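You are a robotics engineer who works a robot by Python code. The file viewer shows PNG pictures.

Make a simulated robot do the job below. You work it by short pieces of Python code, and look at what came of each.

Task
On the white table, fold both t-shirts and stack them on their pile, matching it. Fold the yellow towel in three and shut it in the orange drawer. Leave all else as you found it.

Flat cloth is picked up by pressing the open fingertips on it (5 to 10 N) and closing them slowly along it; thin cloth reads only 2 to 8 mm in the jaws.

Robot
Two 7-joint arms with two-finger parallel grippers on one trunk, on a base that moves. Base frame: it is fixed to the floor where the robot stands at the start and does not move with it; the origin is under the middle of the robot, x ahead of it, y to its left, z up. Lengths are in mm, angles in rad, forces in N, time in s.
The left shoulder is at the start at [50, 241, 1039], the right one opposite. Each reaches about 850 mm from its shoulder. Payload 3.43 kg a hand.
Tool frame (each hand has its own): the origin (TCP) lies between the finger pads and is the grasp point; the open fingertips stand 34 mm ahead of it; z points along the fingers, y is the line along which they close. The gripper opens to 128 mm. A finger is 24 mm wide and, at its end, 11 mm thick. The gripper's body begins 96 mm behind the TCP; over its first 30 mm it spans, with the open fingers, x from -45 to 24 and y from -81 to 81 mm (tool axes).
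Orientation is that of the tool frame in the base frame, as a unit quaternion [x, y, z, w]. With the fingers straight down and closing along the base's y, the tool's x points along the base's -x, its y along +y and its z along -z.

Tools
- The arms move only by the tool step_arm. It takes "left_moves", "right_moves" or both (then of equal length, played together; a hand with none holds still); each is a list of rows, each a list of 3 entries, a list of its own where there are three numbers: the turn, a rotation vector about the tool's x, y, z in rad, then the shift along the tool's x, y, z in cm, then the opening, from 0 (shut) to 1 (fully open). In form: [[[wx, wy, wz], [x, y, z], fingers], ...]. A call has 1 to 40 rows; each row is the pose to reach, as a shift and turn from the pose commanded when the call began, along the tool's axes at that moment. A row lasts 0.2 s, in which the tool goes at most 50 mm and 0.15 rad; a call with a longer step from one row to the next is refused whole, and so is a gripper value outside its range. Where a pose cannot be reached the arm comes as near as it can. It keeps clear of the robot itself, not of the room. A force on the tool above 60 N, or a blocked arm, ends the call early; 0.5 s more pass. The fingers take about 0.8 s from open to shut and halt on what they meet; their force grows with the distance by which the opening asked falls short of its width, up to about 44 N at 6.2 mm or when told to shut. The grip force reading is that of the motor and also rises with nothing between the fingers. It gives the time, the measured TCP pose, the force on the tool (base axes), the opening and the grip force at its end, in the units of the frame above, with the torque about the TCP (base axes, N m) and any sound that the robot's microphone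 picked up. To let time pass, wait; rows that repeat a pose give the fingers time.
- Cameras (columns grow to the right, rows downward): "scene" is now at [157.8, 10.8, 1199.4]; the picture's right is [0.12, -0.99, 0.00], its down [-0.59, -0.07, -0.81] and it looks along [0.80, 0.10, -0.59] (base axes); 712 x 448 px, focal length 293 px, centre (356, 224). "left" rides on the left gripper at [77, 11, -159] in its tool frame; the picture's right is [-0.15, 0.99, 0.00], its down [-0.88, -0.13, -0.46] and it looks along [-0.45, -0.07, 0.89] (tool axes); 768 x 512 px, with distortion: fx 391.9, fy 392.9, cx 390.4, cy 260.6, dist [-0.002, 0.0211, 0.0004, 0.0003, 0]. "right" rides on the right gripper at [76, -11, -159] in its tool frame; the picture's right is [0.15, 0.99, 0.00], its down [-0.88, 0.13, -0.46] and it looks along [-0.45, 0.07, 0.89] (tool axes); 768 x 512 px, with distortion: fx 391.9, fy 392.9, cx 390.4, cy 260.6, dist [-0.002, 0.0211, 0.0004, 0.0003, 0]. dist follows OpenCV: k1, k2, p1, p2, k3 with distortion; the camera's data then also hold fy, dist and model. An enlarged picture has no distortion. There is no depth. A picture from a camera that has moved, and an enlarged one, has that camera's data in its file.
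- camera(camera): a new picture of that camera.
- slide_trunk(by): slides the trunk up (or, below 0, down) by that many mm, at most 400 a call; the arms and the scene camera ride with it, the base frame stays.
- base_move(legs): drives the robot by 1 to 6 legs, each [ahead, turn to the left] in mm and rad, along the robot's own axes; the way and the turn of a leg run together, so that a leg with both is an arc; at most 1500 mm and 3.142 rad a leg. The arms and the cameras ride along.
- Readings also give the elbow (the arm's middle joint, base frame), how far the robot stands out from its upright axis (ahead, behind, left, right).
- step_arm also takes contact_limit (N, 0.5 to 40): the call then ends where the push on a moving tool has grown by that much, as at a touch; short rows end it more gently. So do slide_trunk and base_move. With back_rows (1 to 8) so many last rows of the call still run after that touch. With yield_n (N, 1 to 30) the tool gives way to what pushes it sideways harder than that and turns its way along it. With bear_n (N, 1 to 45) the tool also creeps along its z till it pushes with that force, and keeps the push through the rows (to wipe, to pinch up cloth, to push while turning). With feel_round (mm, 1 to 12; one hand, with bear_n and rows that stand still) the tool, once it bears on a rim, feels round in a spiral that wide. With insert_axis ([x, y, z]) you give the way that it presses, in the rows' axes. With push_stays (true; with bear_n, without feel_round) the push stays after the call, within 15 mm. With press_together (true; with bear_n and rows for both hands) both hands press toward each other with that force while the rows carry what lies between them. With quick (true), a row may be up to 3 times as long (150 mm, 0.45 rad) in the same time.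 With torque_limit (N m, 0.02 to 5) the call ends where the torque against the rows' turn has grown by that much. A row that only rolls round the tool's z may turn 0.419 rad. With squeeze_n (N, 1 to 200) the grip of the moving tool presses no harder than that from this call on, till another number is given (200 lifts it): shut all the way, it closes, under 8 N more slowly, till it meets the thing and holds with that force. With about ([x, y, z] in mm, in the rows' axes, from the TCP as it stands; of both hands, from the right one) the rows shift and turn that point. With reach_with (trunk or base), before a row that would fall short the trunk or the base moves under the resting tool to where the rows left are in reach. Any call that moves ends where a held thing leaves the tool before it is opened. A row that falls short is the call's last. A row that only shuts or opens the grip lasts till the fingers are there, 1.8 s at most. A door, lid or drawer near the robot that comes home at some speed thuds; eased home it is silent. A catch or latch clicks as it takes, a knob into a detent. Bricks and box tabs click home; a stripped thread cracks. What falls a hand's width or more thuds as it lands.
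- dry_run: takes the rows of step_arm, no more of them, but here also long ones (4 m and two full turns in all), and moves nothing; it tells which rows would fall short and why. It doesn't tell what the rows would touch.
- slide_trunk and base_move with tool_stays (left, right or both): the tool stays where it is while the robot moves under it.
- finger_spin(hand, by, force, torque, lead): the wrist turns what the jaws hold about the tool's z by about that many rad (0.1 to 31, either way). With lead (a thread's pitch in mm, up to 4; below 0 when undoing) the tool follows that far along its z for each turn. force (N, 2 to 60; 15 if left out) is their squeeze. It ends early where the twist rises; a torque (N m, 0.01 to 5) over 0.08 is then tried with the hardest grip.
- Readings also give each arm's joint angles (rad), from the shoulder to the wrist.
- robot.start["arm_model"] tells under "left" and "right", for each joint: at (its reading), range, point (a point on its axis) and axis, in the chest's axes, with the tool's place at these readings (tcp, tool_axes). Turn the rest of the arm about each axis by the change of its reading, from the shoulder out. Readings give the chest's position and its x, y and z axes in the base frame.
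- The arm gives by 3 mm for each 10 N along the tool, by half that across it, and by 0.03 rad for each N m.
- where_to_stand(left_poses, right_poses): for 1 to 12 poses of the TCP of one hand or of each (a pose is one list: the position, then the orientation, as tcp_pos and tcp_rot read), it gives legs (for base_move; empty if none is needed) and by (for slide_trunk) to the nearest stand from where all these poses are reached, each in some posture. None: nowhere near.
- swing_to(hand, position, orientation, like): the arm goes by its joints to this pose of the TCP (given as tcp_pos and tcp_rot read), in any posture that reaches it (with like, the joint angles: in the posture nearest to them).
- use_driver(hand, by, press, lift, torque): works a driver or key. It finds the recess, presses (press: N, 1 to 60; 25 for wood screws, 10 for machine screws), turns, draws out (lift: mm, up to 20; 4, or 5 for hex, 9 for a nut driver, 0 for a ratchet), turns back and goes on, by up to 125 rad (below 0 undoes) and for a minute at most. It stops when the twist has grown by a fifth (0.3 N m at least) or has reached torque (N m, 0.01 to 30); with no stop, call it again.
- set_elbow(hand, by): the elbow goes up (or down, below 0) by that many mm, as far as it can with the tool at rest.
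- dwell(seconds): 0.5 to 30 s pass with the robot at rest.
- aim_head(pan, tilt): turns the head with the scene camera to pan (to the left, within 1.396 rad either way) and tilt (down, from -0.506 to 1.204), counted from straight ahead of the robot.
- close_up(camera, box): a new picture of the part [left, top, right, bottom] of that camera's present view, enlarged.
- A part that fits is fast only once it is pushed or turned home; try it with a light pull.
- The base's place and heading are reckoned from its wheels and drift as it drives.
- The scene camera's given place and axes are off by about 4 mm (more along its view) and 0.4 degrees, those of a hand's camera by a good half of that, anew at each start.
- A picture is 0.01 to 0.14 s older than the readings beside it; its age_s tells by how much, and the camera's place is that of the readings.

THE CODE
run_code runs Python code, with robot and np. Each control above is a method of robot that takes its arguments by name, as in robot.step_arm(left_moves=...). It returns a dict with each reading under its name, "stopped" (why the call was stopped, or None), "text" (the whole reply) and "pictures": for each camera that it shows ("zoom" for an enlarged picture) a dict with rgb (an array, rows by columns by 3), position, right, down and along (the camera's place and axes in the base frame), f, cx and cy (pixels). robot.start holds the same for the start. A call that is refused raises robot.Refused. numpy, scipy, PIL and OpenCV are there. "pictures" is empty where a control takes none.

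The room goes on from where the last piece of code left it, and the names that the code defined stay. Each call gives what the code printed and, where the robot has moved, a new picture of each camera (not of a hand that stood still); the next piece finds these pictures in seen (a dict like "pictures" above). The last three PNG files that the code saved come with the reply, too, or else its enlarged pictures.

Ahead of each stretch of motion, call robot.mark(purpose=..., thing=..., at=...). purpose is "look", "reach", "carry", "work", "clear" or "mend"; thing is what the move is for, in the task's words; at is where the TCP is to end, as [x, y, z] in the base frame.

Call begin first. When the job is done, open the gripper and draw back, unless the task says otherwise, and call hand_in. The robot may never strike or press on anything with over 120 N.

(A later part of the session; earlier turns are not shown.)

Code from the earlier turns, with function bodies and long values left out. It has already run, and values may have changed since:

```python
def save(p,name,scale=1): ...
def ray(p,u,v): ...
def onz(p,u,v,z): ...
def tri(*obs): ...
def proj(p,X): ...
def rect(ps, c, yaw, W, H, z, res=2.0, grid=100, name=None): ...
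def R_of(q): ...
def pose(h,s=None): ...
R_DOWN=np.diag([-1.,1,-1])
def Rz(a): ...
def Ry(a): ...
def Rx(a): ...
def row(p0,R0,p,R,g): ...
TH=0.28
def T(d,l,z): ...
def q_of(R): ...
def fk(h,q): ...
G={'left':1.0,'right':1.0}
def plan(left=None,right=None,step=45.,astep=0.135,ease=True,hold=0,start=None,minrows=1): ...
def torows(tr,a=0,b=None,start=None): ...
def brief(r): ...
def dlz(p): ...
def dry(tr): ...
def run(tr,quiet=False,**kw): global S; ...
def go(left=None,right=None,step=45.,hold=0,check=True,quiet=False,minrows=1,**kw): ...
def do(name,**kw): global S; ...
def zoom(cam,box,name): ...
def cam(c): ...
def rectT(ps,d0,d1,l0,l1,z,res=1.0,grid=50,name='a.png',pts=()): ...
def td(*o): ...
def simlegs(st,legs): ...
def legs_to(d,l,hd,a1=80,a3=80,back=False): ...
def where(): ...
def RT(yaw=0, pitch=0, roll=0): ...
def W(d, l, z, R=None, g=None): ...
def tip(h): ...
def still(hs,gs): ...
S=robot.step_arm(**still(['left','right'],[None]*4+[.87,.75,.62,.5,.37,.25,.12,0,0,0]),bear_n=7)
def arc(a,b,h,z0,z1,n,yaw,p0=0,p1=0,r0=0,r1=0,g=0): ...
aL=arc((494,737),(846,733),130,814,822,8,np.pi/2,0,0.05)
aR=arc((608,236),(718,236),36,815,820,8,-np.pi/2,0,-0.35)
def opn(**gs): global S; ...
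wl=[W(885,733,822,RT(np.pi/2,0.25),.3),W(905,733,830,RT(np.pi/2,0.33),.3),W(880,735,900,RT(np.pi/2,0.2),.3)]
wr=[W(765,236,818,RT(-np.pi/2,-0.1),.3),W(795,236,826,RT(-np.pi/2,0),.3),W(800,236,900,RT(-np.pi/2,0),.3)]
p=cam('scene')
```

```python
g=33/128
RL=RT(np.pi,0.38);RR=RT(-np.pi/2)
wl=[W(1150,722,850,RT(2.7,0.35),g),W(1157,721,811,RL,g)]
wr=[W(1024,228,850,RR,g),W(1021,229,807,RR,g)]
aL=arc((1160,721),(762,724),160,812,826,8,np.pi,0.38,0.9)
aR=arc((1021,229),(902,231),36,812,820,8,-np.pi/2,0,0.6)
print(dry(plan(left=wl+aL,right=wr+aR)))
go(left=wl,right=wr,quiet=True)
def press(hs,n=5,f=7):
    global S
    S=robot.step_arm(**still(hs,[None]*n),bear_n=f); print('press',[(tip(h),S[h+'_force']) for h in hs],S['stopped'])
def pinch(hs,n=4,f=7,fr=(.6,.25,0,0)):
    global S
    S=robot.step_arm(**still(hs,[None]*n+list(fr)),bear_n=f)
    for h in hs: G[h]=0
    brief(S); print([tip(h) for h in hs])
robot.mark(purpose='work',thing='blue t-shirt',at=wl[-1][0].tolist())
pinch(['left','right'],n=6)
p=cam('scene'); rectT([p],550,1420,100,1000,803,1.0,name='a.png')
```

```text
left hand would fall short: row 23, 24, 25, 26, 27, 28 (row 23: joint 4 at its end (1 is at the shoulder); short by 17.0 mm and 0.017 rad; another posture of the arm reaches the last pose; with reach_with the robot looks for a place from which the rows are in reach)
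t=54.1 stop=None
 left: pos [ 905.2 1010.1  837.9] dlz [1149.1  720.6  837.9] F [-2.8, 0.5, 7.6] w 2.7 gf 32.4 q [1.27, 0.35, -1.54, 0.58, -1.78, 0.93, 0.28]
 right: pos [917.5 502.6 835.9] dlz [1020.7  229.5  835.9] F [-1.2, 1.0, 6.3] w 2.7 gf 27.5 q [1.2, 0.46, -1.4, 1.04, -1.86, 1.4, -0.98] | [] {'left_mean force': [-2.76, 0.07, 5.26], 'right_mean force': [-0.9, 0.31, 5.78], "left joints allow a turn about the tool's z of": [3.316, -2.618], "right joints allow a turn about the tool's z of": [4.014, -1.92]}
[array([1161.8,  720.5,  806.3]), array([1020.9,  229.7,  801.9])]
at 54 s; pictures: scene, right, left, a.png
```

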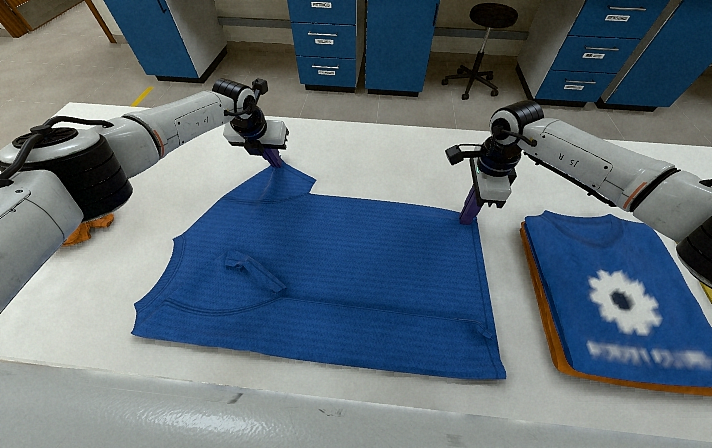

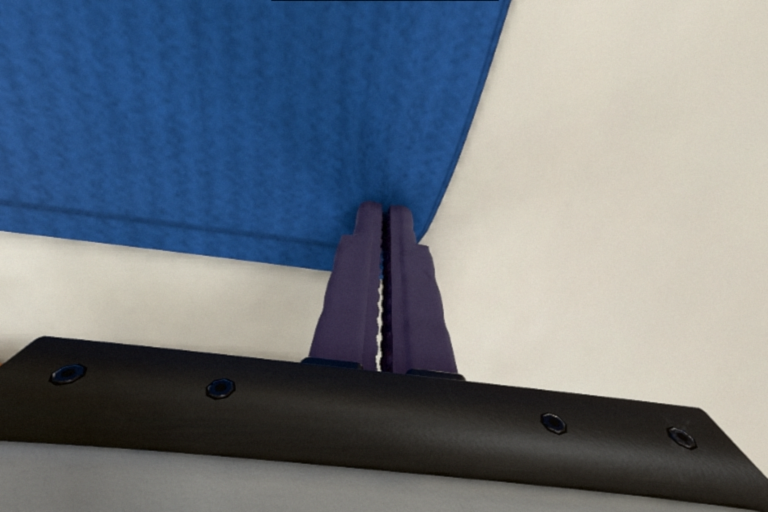

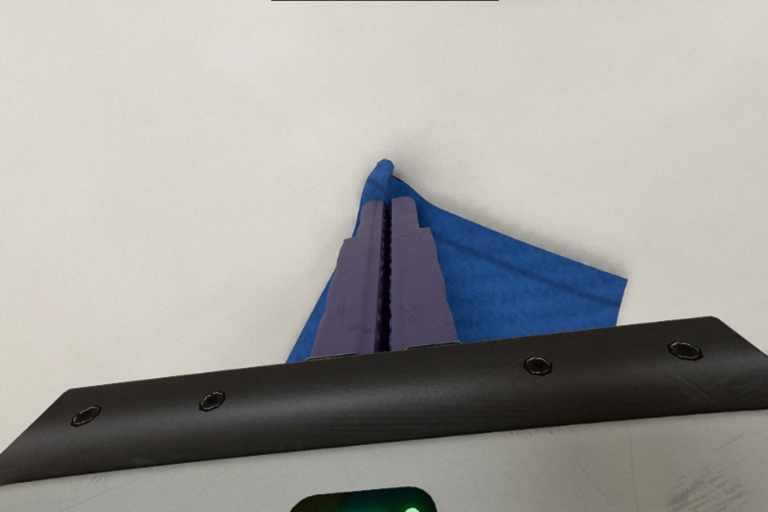

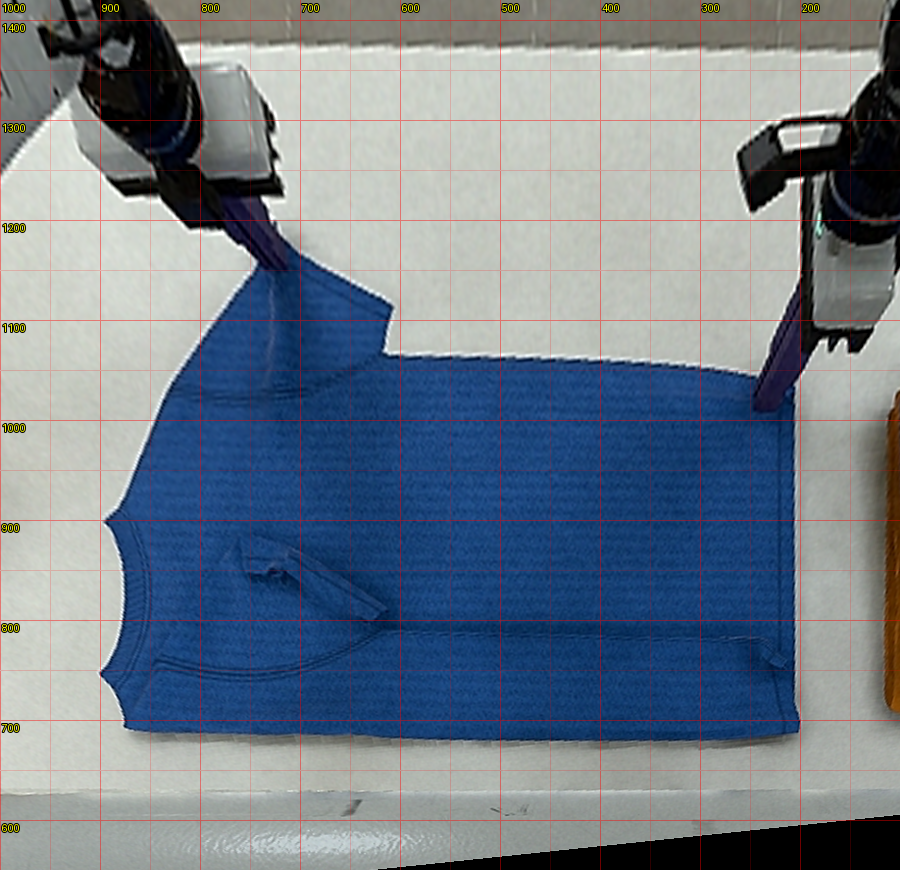

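```python
for pe in (0.75,0.65,0.55,0.45):
    aL=arc((1161,720),(794,724),135,812,832,8,np.pi,0.38,pe)
    aR=arc((1021,229),(912,231),36,808,820,8,-np.pi/2,0,0.7)
    t=dry(plan(left=aL,right=aR,step=32)); print(pe,t)
    if 'every' in t: break
robot.mark(purpose='work',thing='blue t-shirt',at=aL[-1][0].tolist())
go(left=aL,right=aR,step=32)
p=cam('scene'); rectT([p],550,1250,100,1000,806,1.0,name='a.png')
```

```text
0.75 left hand would fall short: row 13, 14, 15, 16, 17 (row 13: joint 4 at its end (1 is at the shoulder); short by 4.0 mm and 0.0 rad; another posture of the arm reaches the last pose; with reach_with the robot looks for a place from which the rows are in reach)
0.65 left hand would fall short: row 14, 15, 16, 17 (row 14: joint 4 at its end (1 is at the shoulder); short by 11.0 mm and 0.0 rad; another posture of the arm reaches the last pose; with reach_with the robot looks for a place from which the rows are in reach)
0.55 every row is in reach
t=60.1 stop=None
 left: pos [545.4 910.3 856. ] dlz [775.7 724.1 856. ] F [-2.2, -0.6, 0.1] w 2.7 gf 32.2 q [-0.28, 1.16, -0.42, 2.48, -2.85, 1.21, 1.08]
 right: pos [793.1 469.9 844.6] dlz [892.1 232.4 844.6] F [0.0, 2.3, 0.1] w 2.5 gf 26.6 q [1.73, 0.61, -2.56, 2.17, -2.86, 1.07, 0.64] | [] {"left joints allow a turn about the tool's z of": [4.189, -2.443], "right joints allow a turn about the tool's z of": [0.0, 0.0]}
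at 60 s; pictures: scene, right, left, a.png
```

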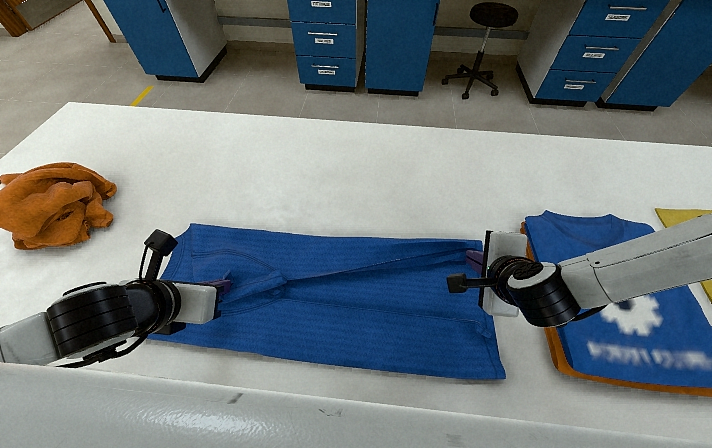

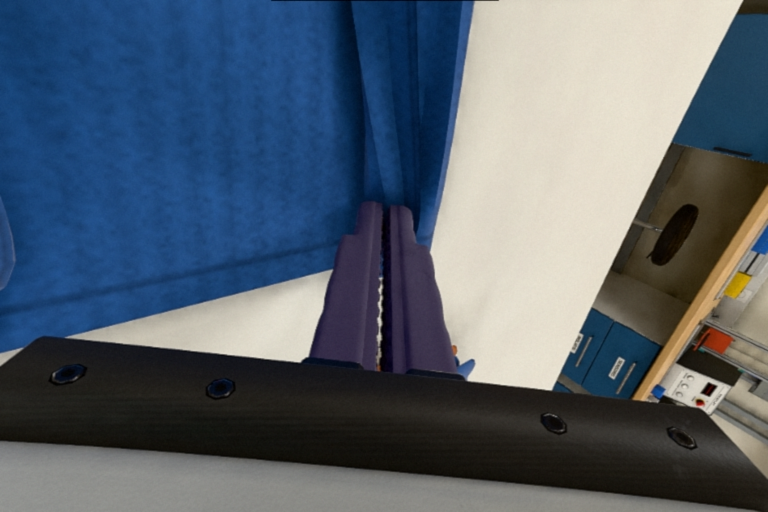

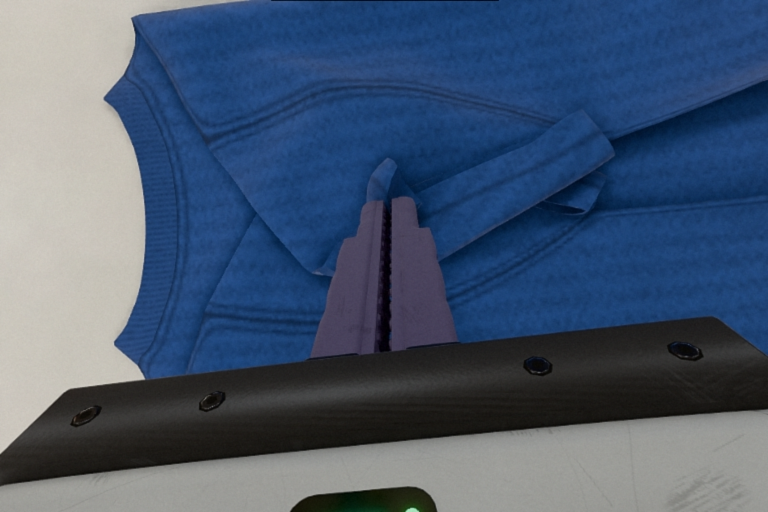

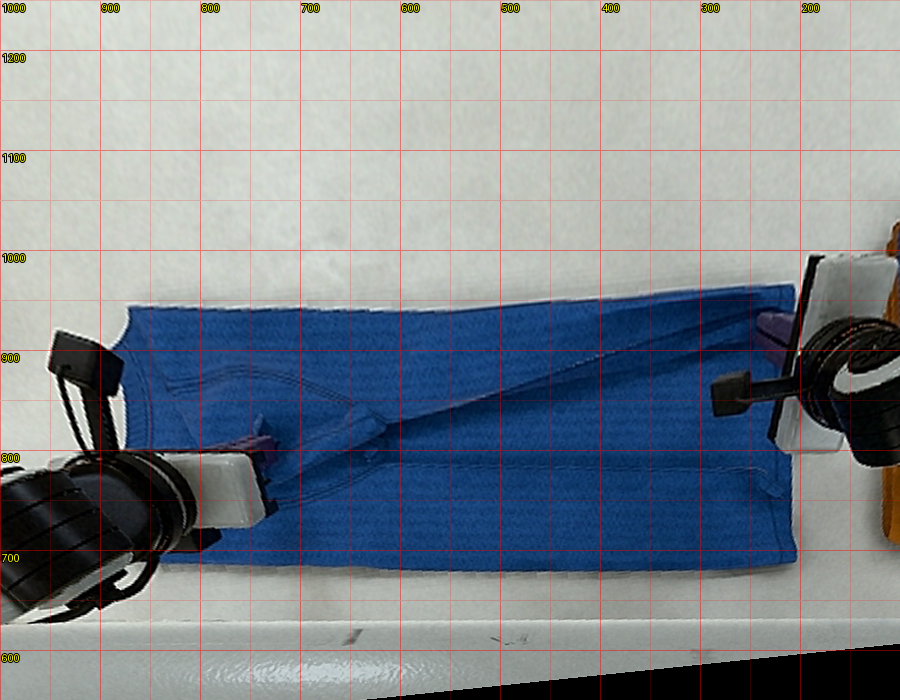

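```python
robot.mark(purpose='clear',thing='blue t-shirt',at=T(760,600,950).tolist())
wl=[W(772,724,832,RT(np.pi,0.45),.28),W(755,722,850,RT(np.pi,0.3),.28),W(760,640,920,RT(np.pi,0.1),.28)]
wr=[W(875,231,817,RT(-np.pi/2,0.35),.28),W(840,231,824,RT(-np.pi/2,0.1),.28),W(915,225,900,RT(-2.1,0),.28)]
print(dry(plan(left=wl,right=wr)))
opn(left=.28,right=.28)
go(left=wl,right=wr,step=32)
p=cam('scene'); rectT([p],550,1250,100,1000,806,1.0,name='a.png')
```

```text
left hand would fall short: row 3, 4, 5, 6, 7, 8, 9 (row 3: joint 4 at its end (1 is at the shoulder); short by 4.0 mm and 0.017 rad; another posture of the arm reaches the last pose; with reach_with the robot looks for a place from which the rows are in reach)
Traceback (most recent call last):
  File "code24", line 7, in <module>
    go(left=wl,right=wr,step=32)
    ~~^^^^^^^^^^^^^^^^^^^^^^^^^^
  File "code10", line 64, in go
    if 'fall short' in t and 'would fall short' in t: raise Exception(t)
                                                      ^^^^^^^^^^^^^^^^^^
Exception: left hand would fall short: row 4, 5, 6, 7, 8, 9 (row 4: joint 4 at its end (1 is at the shoulder); short by 12.0 mm and 0.07 rad; another posture of the arm reaches the last pose; with reach_with the robot looks for a place from which the rows are in reach)
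at 62 s; pictures: scene, right, left
```

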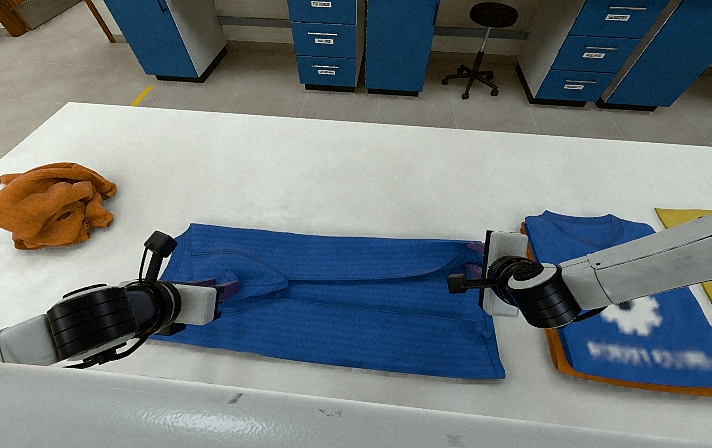

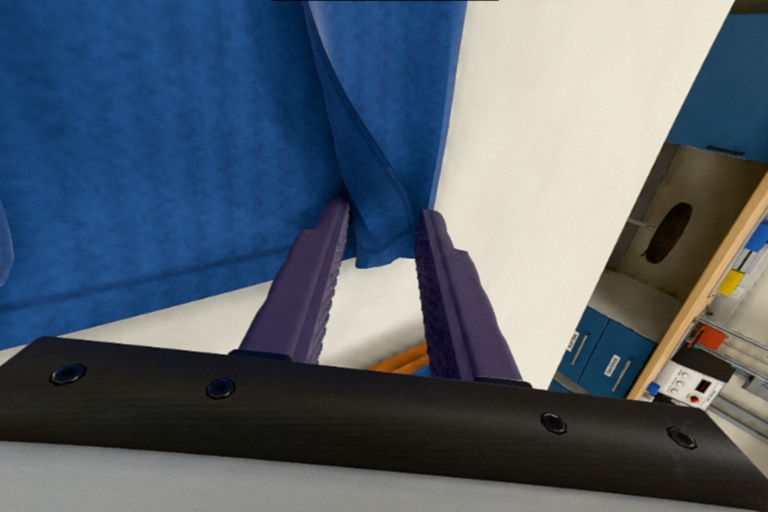

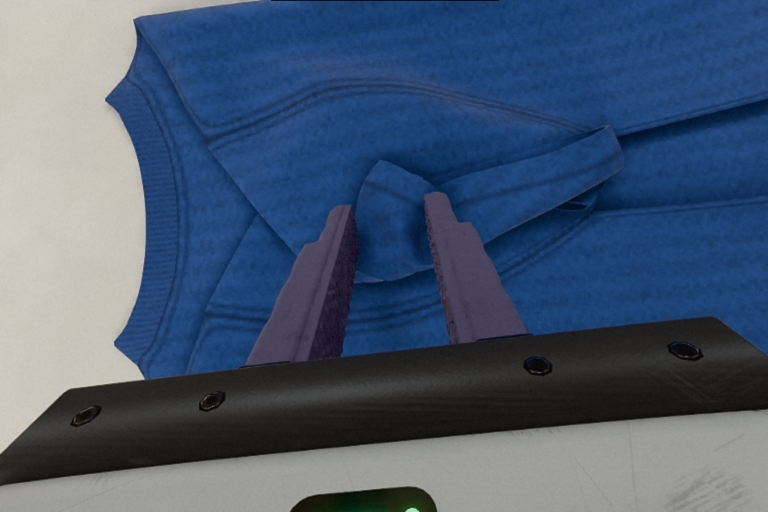

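```python
wl=[W(788,724,845,RT(np.pi,0.4),.28),W(790,700,880,RT(np.pi,0.2),.28),W(790,620,910,RT(np.pi,0.0),.28)]
wr=[W(875,231,816,RT(-np.pi/2,0.35),.28),W(840,231,822,RT(-np.pi/2,0.1),.28),W(915,215,900,RT(-2.1,0),.28)]
print(dry(plan(left=wl,right=wr)))
go(left=wl,right=wr,step=32)
p=cam('scene'); rectT([p],550,1250,100,1000,806,1.0,name='a.png')
```

```text
every row is in reach
t=64.4 stop=None
 left: pos [588.8 813.5 944.2] dlz [790.7 619.1 944.2] F [-1.8, 0.9, -1.1] w 35.7 gf 0.0 q [0.8, 0.71, -0.87, 2.22, -1.96, 1.99, 1.21]
 right: pos [818.4 457.2 931.5] dlz [912.9 213.2 931.5] F [-2.2, -0.4, -1.3] w 35.5 gf 0.0 q [1.81, 0.76, -2.08, 1.75, -1.45, 1.2, -0.11] | [] {"left joints allow a turn about the tool's z of": [4.189, -1.745], "right joints allow a turn about the tool's z of": [3.142, -2.793]}
at 64 s; pictures: scene, right, left, a.png
```

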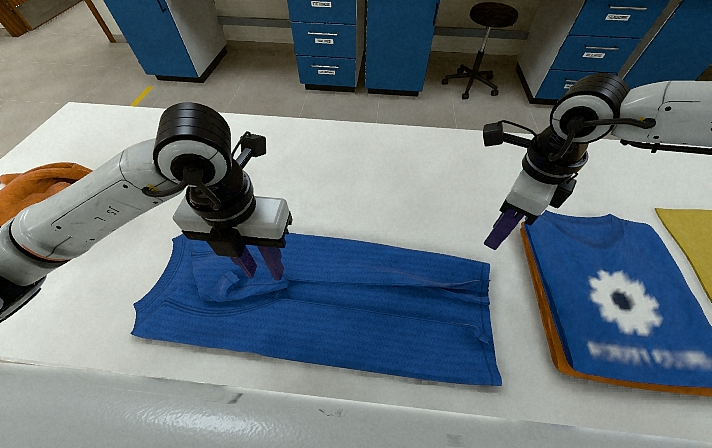

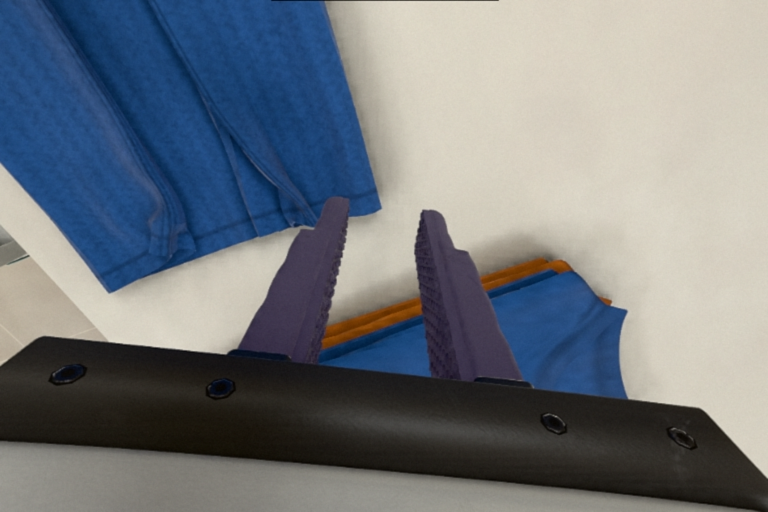

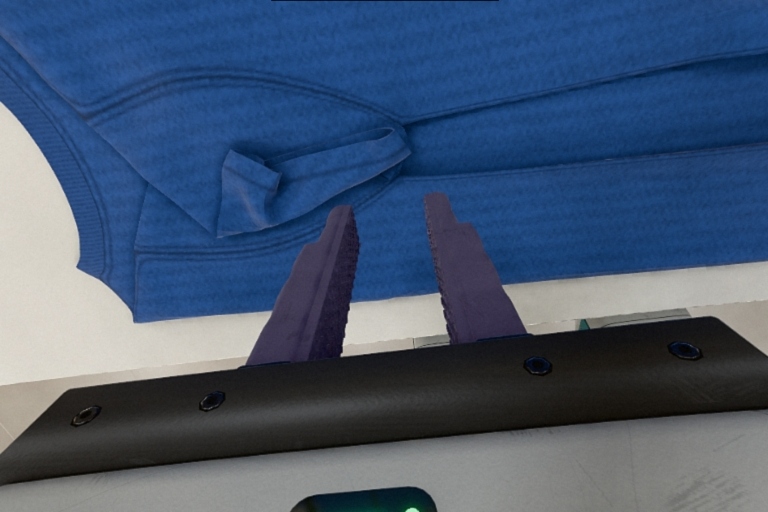

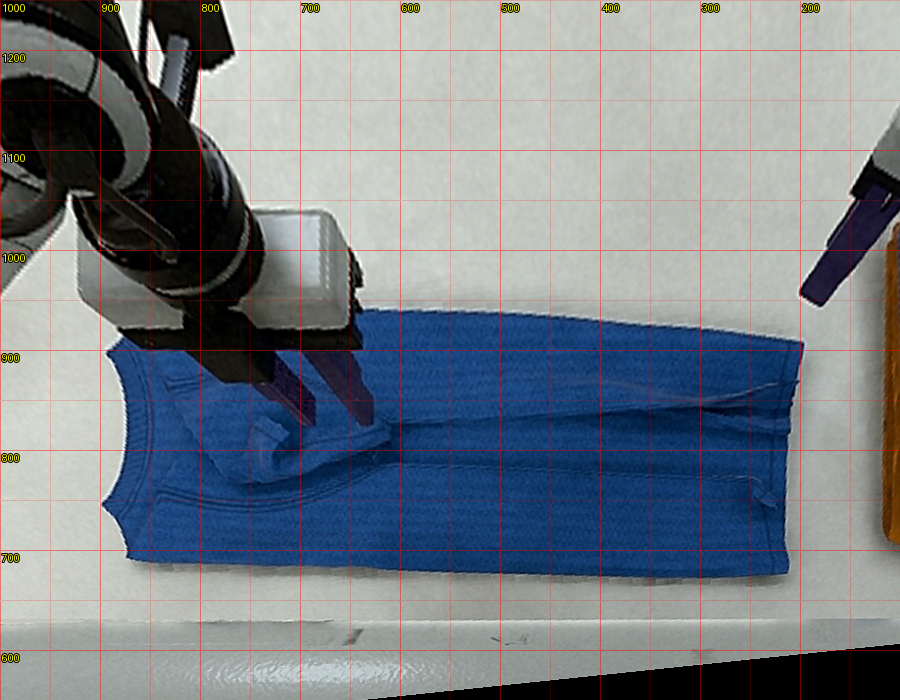

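```python
z=zoom('scene',[380,240,540,400],'a.png'); z2=zoom('right',[80,0,420,300],'b.png')
rectT([seen['right']],640,1000,150,450,808,0.4,name='c.png')
```

```text
at 64 s; pictures: a.png, b.png, c.png
```

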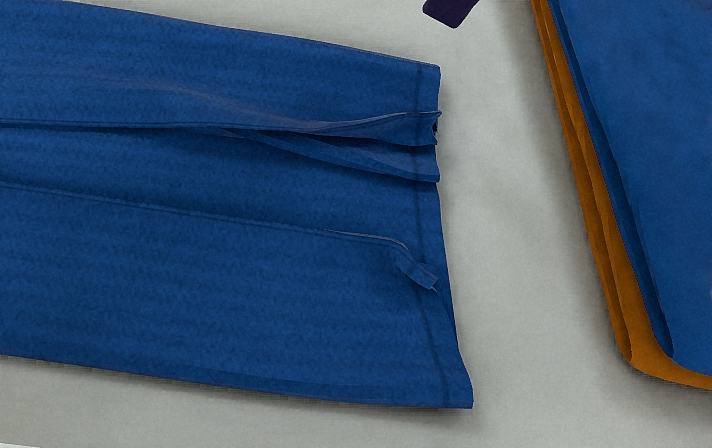

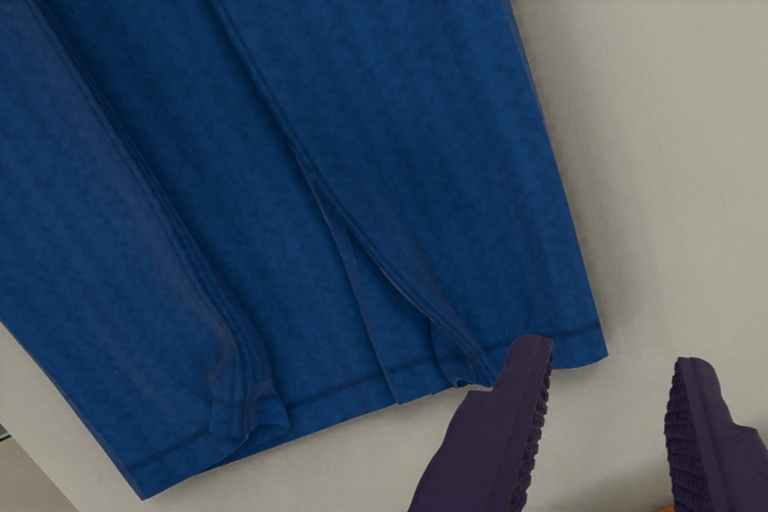

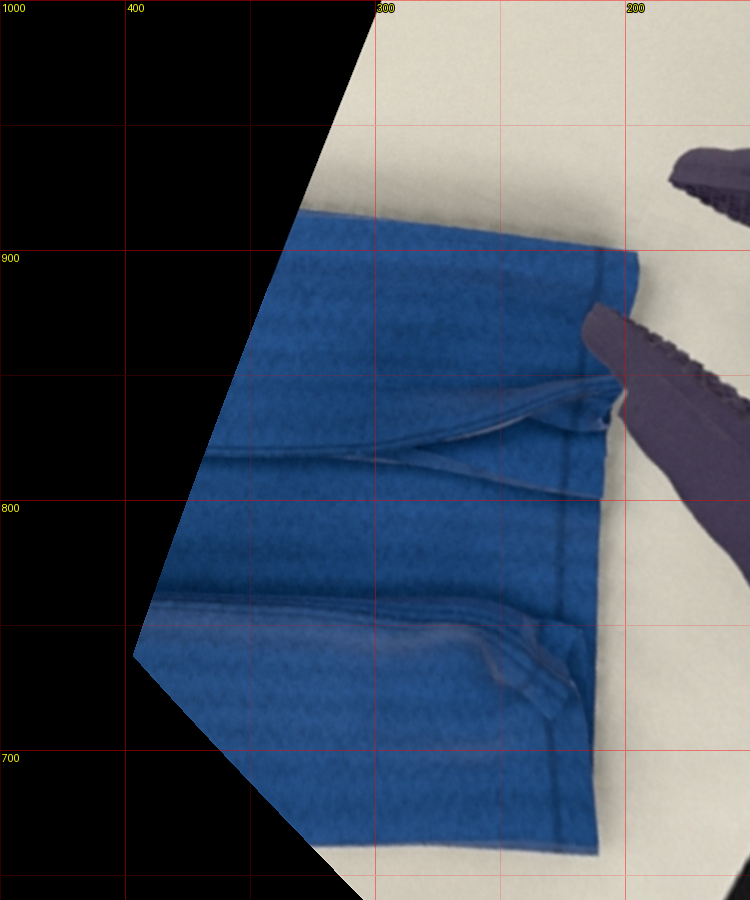

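```python
def virt(wps,d,l,hd,dz=0):
    # express targets for a virtual stand (d,l,hd) in the present stand
    b=S['robot x, y, heading'];c0=np.array([b[0],b[1],0]);c1=T(d,l,dz);Q=Rz(b[2]-(TH+hd))
    return [(c0+Q@(p-c1),Q@R,g) for p,R,g in wps]
td((z,473,408),(z2,143,499)); td((z,440,65),(z2,608,355))
g=36/128
d0,l0,h0=where()
wl=[W(720,400,890,RT(np.pi),g),W(692,236,850,RT(np.pi),g),W(692,236,803,RT(np.pi),g)]
wr=[W(900,215,890,RT(-2.7),g),W(882,221,850,RT(-np.pi),g),W(882,221,803,RT(-np.pi),g)]
for hd in (0,-0.15,-0.3):
    print(hd,dry(plan(left=virt(wl,d0,l0,hd),right=virt(wr,d0,l0,hd))))
el=[W(705,520,930,RT(np.pi),g),W(705,800,825,RT(np.pi,0,-0.0),g)]
er=[W(925,520,930,RT(-np.pi),g),W(925,800,825,RT(-np.pi,0,-0.0),g)]
for hd in (0.3,0.45,0.6,0.75,0.9):
    print(hd,dry(plan(left=virt(el,d0,l0,hd),right=virt(er,d0,l0,hd))))
```

```text
[673.9 216.6 822. ] [2.1, 2.1]
[901.1 199.4 818.5] [1.0, 1.0]
robot d,l,hd [447.6 440.3] 0.008
0 left hand would fall short: row 10, 11, 12, 13 (row 10: the arm would meet the robot's body; short by 25.0 mm and 0.0 rad; no clear posture reaches the last pose from here; it does with the tool turned by [-0.244, -0.07, 0.0] rad about the base axes; with reach_with the robot looks for a place from which the rows are in reach)
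-0.15 left hand would fall short: row 12 (row 12: the arm would meet the robot's body; short by 19.0 mm and 0.0 rad; the last pose is in reach with the trunk moved by -50.0 mm; with reach_with the robot looks for a place from which the rows are in reach)
-0.3 every row is in reach
0.3 right hand would fall short: row 22, 23, 24, 25 (row 22: the arm would meet the robot's body; short by 35.0 mm and 0.0 rad; no clear posture reaches the last pose from here; with reach_with the robot looks for a place from which the rows are in reach)
0.45 right hand would fall short: row 24, 25, 26 (row 24: the arm would meet the robot's body; short by 10.0 mm and 0.0 rad; no clear posture reaches the last pose from here; it does with the base 200.0 mm ahead and 0.0 to the left and the trunk moved by -300.0; it does with the tool turned by [0.314, -0.419, 0.0] rad about the base axes; with reach_with the robot looks for a place from which the rows are in reach)
0.6 right hand would fall short: row 28 (row 28: the arm is stretched; short by 22.0 mm and 0.0 rad; no clear posture reaches the last pose from here; it does with the base 100.0 mm ahead and 0.0 to the left; it does with the tool turned by [0.506, -0.157, 0.0] rad about the base axes; with reach_with the robot looks for a place from which the rows are in reach)
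0.75 every row is in reach
0.9 every row is in reach
at 64 s; pictures: scene
```

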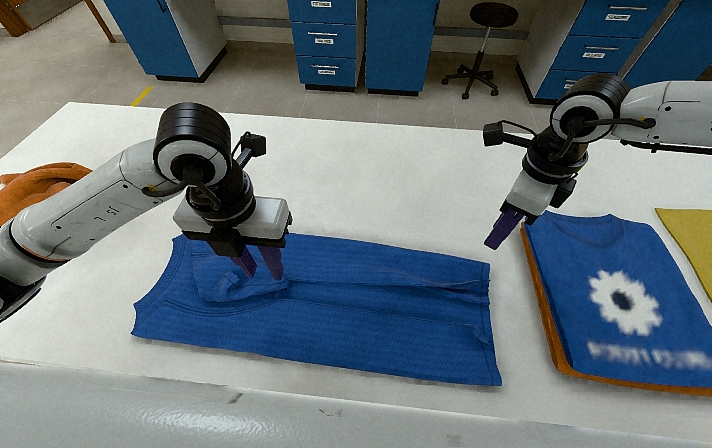

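```python
ap_l=[W(700,500,925,RT(np.pi,0,-0.35),g)];ap_r=[W(920,500,925,RT(-np.pi,0,0.35),g)]
for hd in (-0.3,0.25,0.8):
    print(hd,dry(plan(left=virt(ap_l,d0,l0,hd),right=virt(ap_r,d0,l0,hd))))
# probe the trunk's side at table height (nothing moves)
p0,R0=pose('right');b=S['robot x, y, heading'];Q=Rz(b[2]);c=np.array([b[0],b[1],0])
for x in (60,-40):
    Rt=Q@Rx(0.9)@Rz(-np.pi)@R_DOWN
    rows=[row(p0,R0,c+Q@np.array([x,y,785])-34*Rt[:,2],Rt,0) for y in range(-300,-39,20)]
    print(x,robot.dry_run(right_moves=rows)['text'][:170])
```

```text
-0.3 left hand would fall short: row 7, 8, 9, 10, 11 (row 7: joint 4 at its end (1 is at the shoulder); short by 14.0 mm and 0.052 rad; the last pose is in reach with the trunk moved by -250.0 mm; with reach_with the robot looks for a place from which the rows are in reach)
0.25 every row is in reach
0.8 every row is in reach
60 right hand would fall short: row 7, 8, 9, 10, 11, 12, 13, 14 (row 7: the arm would meet the robot's body; short by 17.0 mm and 0.0 rad; no clear posture reaches the last 
-40 right hand would fall short: row 7, 8, 9, 10, 11, 12, 13, 14 (row 7: the arm would meet the robot's body; short by 16.0 mm and 0.0 rad; no clear posture reaches the last
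at 64 s; pictures: scene
```

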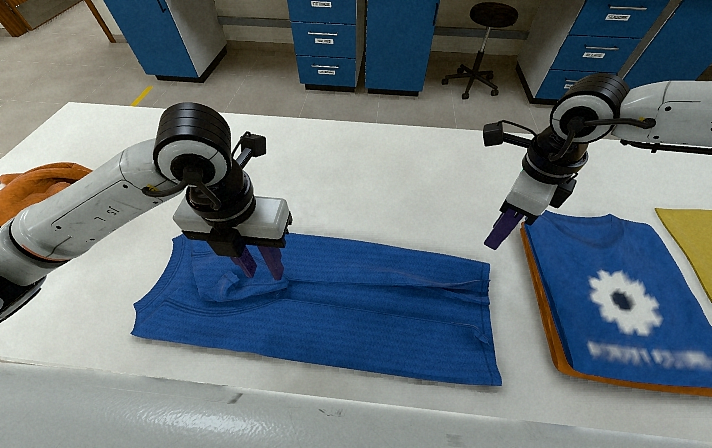

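```python
import re
for z in (785,700):
  for ph in (0,-0.5,-0.8,-1.1,-1.57):
    Rt=Q@Rz(ph)@Ry(0.7)@Rz(-np.pi/2)@R_DOWN
    rs=list(range(300,39,-10))
    rows=[row(p0,R0,c+Q@np.array([r_*np.cos(ph),r_*np.sin(ph),z])-34*Rt[:,2],Rt,0) for r_ in rs]
    t=robot.dry_run(right_moves=rows)['text'];m=re.search(r'\(row (\d+): ([^;]*); short by ([\d.]+)',t)
    print(z,ph,(rs[int(m[1])-1]+float(m[3]),m[2]) if m else t)
```

```text
785 0 (125.0, "the arm would meet the robot's body")
785 -0.5 (145.0, "the arm would meet the robot's body")
785 -0.8 (180.0, "the arm would meet the robot's body")
785 -1.1 (226.0, "the arm would meet the robot's body")
785 -1.57 (201.0, "the arm would meet the robot's body")
700 0 (121.0, "the arm would meet the robot's body")
700 -0.5 (141.0, "the arm would meet the robot's body")
700 -0.8 (175.0, "the arm would meet the robot's body")
700 -1.1 (223.0, "the arm would meet the robot's body")
700 -1.57 (198.0, 'joint 7 at its end (1 is at the shoulder)')
at 64 s; pictures: scene
```

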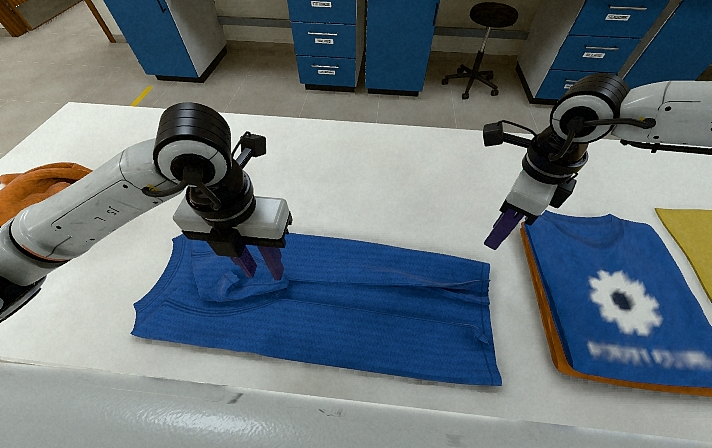

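```python
ap_l=[W(700,480,925,RT(np.pi,0,-0.3),g)];ap_r=[W(920,480,925,RT(-np.pi,0,0.3),g)]
el=[W(705,800,825,RT(np.pi,0,0),g)];er=[W(925,800,825,RT(-np.pi,0.1,0.1),g)]
for hd,a,b_ in ((-0.29,wl,wr),(-0.29,ap_l,ap_r),(0.71,ap_l,ap_r),(0.71,ap_l+el,ap_r+er)):
    print(hd,dry(plan(left=virt(a,380,450,hd),right=virt(b_,380,450,hd))))
robot.mark(purpose='reach',thing='blue t-shirt',at=T(692,236,850).tolist())
do('base_move',legs=[[-68,-0.3]]);where()
p=cam('scene'); rectT([p],550,1250,100,1000,815,1.0,name='a.png')
```

```text
-0.29 every row is in reach
-0.29 right hand would fall short: row 11 (row 11: the arm would meet the robot's body; short by 16.0 mm and 0.035 rad; no clear posture reaches the last pose from here; it does with the base 100.0 mm ahead and 0.0 to the left; it does with the tool turned by [0.244, -0.052, -0.052] rad about the base axes; with reach_with the robot looks for a place from which the rows are in reach)
0.71 every row is in reach
0.71 every row is in reach
t=66.1 stop=None
 left: pos [585.2 712.1 944.4] dlz [759.2 522.6 944.4] F [-2.0, 0.4, -1.1] w 35.7 gf 0.0 q [0.8, 0.72, -0.87, 2.22, -1.96, 1.99, 1.21]
 right: pos [703.7 305.2 931.3] dlz [760.6  98.8 931.3] F [-0.9, -0.1, 0.8] w 35.5 gf 0.0 q [1.81, 0.76, -2.08, 1.76, -1.46, 1.2, -0.11] | [] {}
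 base [237.2, 534.6, -0.002] chest [237.2, 534.5, 1224.7] out [540.0, 280.0, 500.0, 510.0] head [0.101, 0.949]
robot d,l,hd [375.7 448.2] -0.282
at 66 s; pictures: scene, right, left, a.png
```

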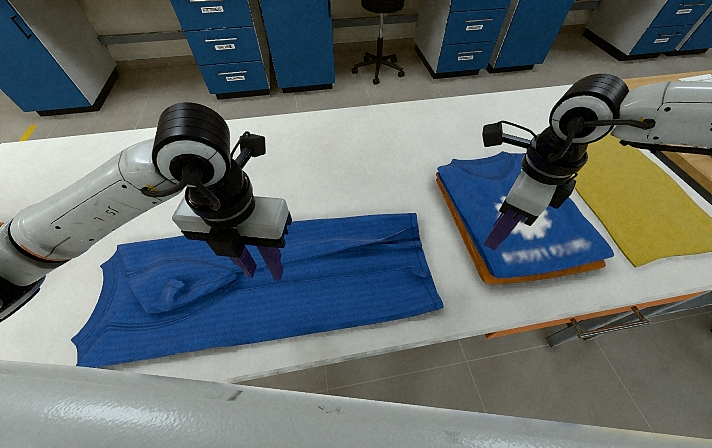

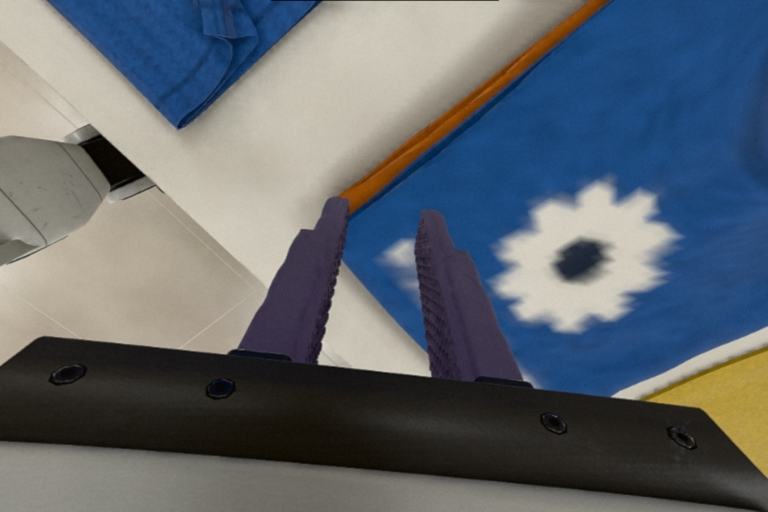

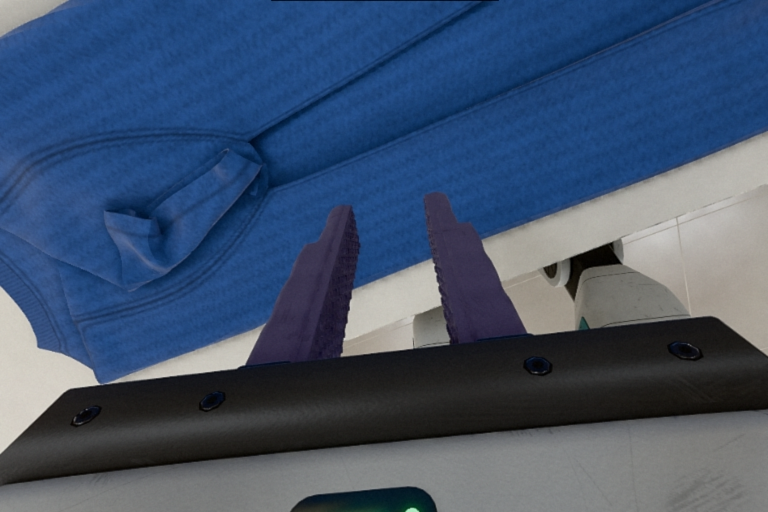

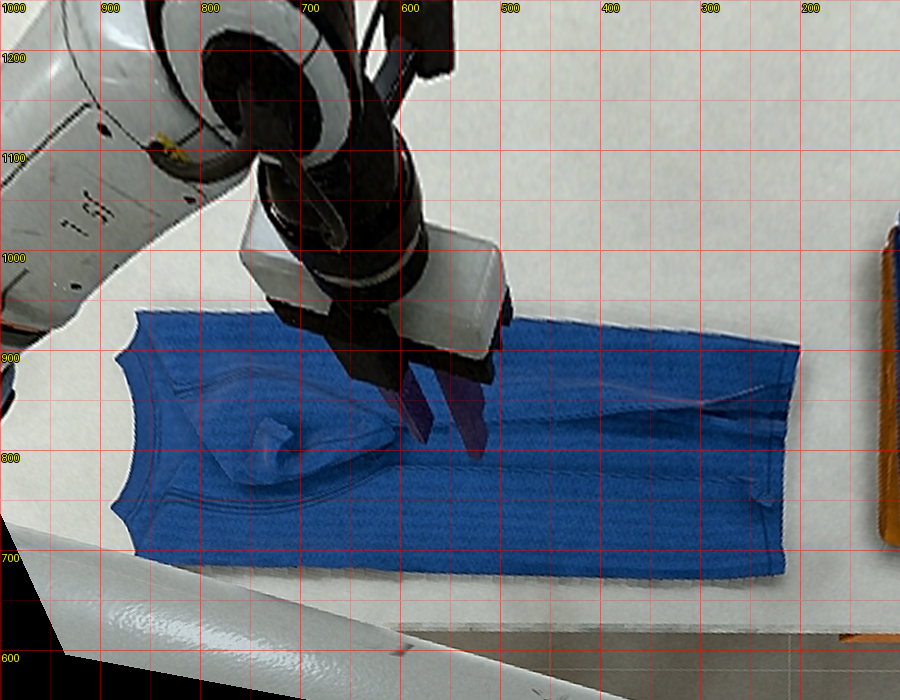

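```python
g=40/128
wl=[W(715,340,890,RT(np.pi),g),W(696,245,850,RT(np.pi),g),W(696,245,811,RT(np.pi),g)]
wr=[W(865,195,890,RT(-2.8),g),W(882,229,850,RT(-np.pi),g),W(882,229,811,RT(-np.pi),g)]
go(left=wl,right=wr)
```

```text
t=68.3 stop=None
 left: pos [601.1 427.5 844.7] dlz [695.8 244.7 844.7] F [-1.2, 2.2, -0.3] w 38.6 gf 0.0 q [1.14, -0.09, -1.57, 1.42, -2.0, 1.55, 1.8]
 right: pos [784.1 463.6 844.2] dlz [881.7 228.9 844.2] F [-0.3, -0.1, 1.7] w 39.5 gf 0.0 q [1.53, 0.13, -2.05, 1.05, -1.35, 1.14, 0.6] | [] {"left joints allow a turn about the tool's z of": [4.887, -1.571], "right joints allow a turn about the tool's z of": [2.443, -3.491]}
at 68 s; pictures: scene, right, left
```

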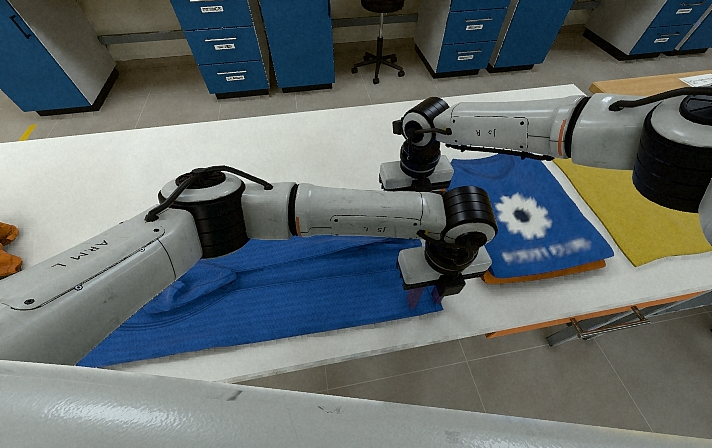

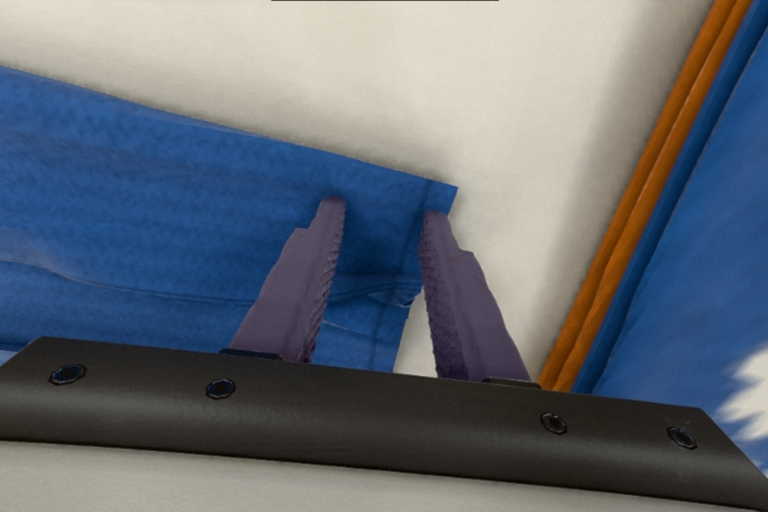

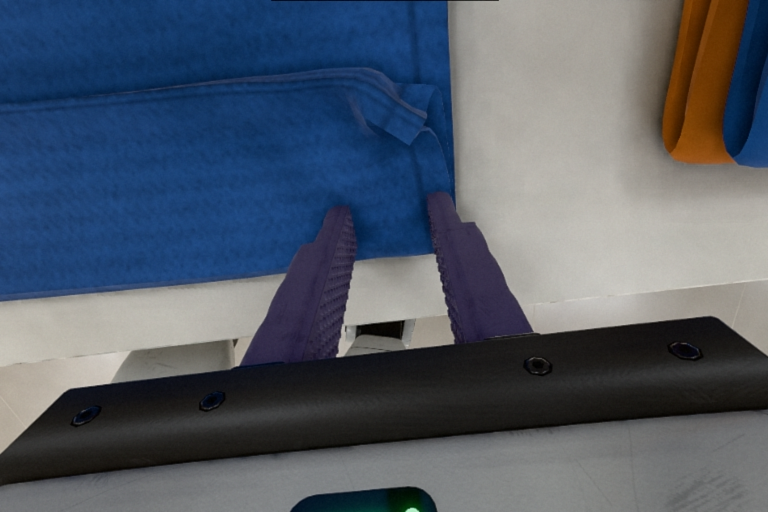

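```python
robot.mark(purpose='work',thing='blue t-shirt',at=T(696,245,838).tolist())
pinch(['left','right'],n=6)
p=cam('scene'); rectT([p],550,1250,100,1000,806,1.0,name='a.png')
```

```text
t=72.4 stop=None
 left: pos [599.9 427.6 839.2] dlz [694.7 245.2 839.2] F [-2.2, 2.2, 5.3] w 5.0 gf 27.8 q [1.13, -0.09, -1.57, 1.41, -2.01, 1.53, 1.79]
 right: pos [784.6 464.2 838.1] dlz [882.3 229.3 838.1] F [-0.6, 0.6, 6.0] w 4.0 gf 43.8 q [1.52, 0.13, -2.05, 1.04, -1.36, 1.12, 0.59] | [] {'left_mean force': [-0.64, 0.74, 5.92], 'right_mean force': [-0.15, -0.47, 5.04], "left joints allow a turn about the tool's z of": [4.887, -1.571], "right joints allow a turn about the tool's z of": [2.443, -3.491]}
[array([694.8, 245. , 805.2]), array([882.4, 229.3, 804.1])]
at 72 s; pictures: scene, right, left, a.png
```

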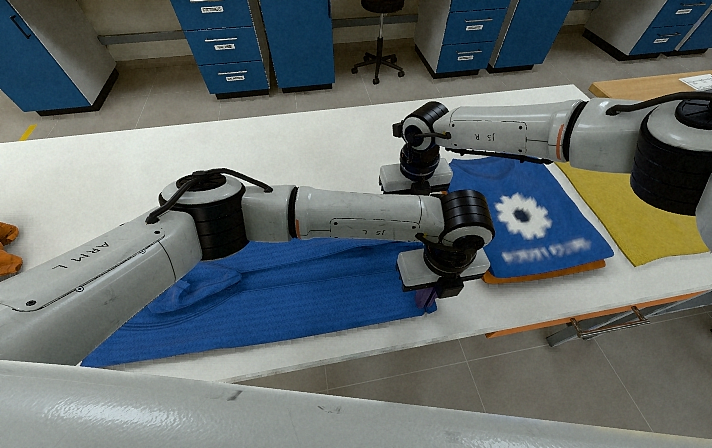

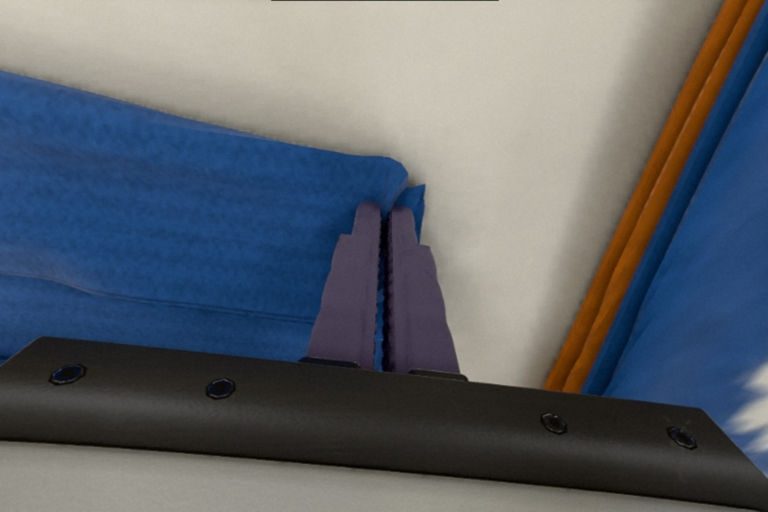

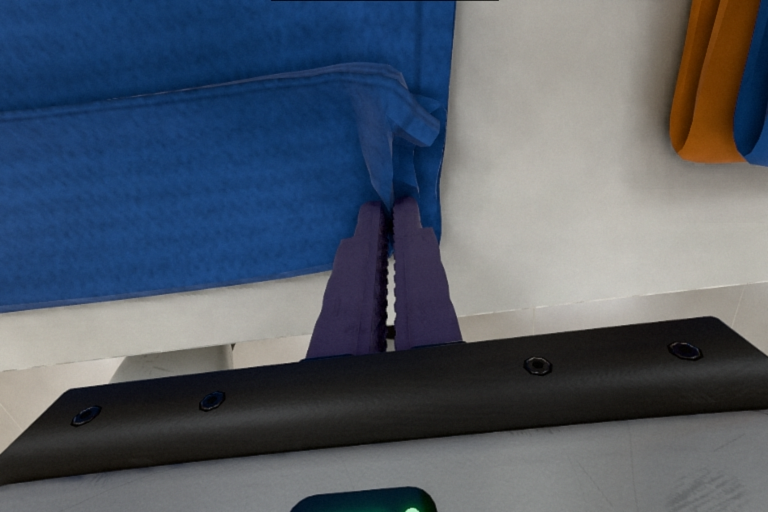

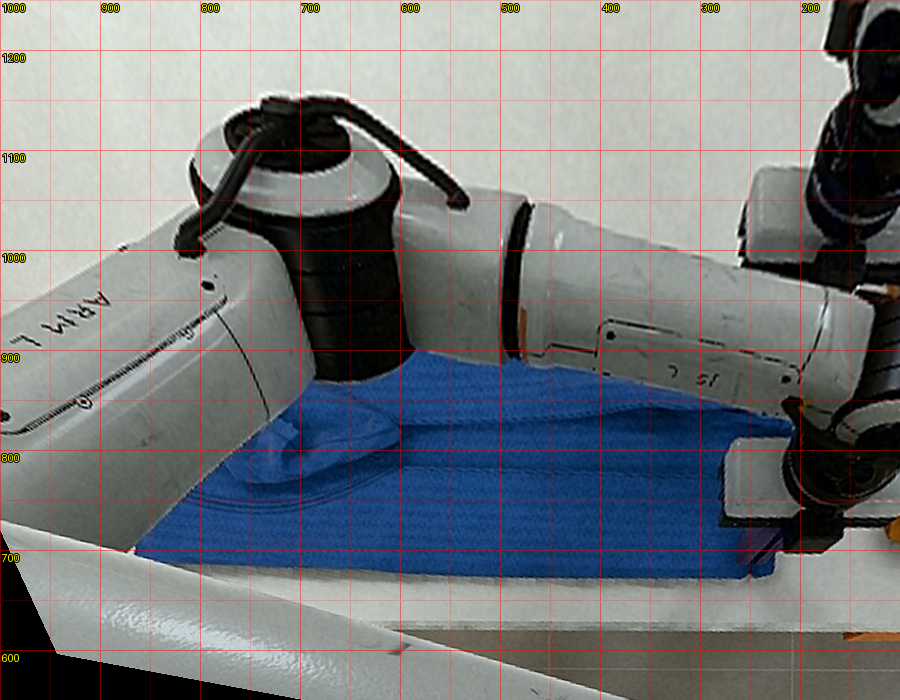

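```python
for ro in (0.35,0.45,0.55):
    wl=[W(696,252,830,RT(np.pi),0),W(698,295,885,RT(np.pi,0,-0.08),0),W(702,380,940,RT(np.pi,0,-0.2),0),W(705,465,958,RT(np.pi,0,-0.33),0)]
    wr=[W(895,236,830,RT(-np.pi),0),W(916,282,885,RT(-np.pi,0,0.1),0),W(920,372,940,RT(-np.pi,0,ro*.6),0),W(923,460,958,RT(-np.pi,0,ro),0)]
    t=dry(plan(left=wl,right=wr,step=32));print(ro,t)
    if 'every' in t:break
d0,l0,h0=where()
for hd in (0.2,0.7):print(dry(plan(left=virt(wl[-1:],d0,l0,hd),right=virt(wr[-1:],d0,l0,hd))))
robot.mark(purpose='work',thing='blue t-shirt',at=wl[-1][0].tolist())
go(left=wl,right=wr,step=32)
```

```text
0.35 every row is in reach
robot d,l,hd [375.5 448.3] -0.282
every row is in reach
every row is in reach
t=75.0 stop=None
 left: pos [546.5 651.7 987.6] dlz [705.3 475.3 987.6] F [-0.9, 1.0, -0.5] w 4.8 gf 27.6 q [1.12, 0.94, -1.16, 2.46, -1.76, 1.48, 1.74]
 right: pos [761.8 685.9 986.6] dlz [921.7 448.7 986.6] F [-0.8, -0.6, 0.6] w 3.8 gf 44.0 q [1.6, -0.26, -1.74, 0.65, -1.11, 1.3, 0.55] | [] {"left joints allow a turn about the tool's z of": [4.712, -1.222], "right joints allow a turn about the tool's z of": [2.443, -3.491]}
at 75 s; pictures: scene, right, left
```

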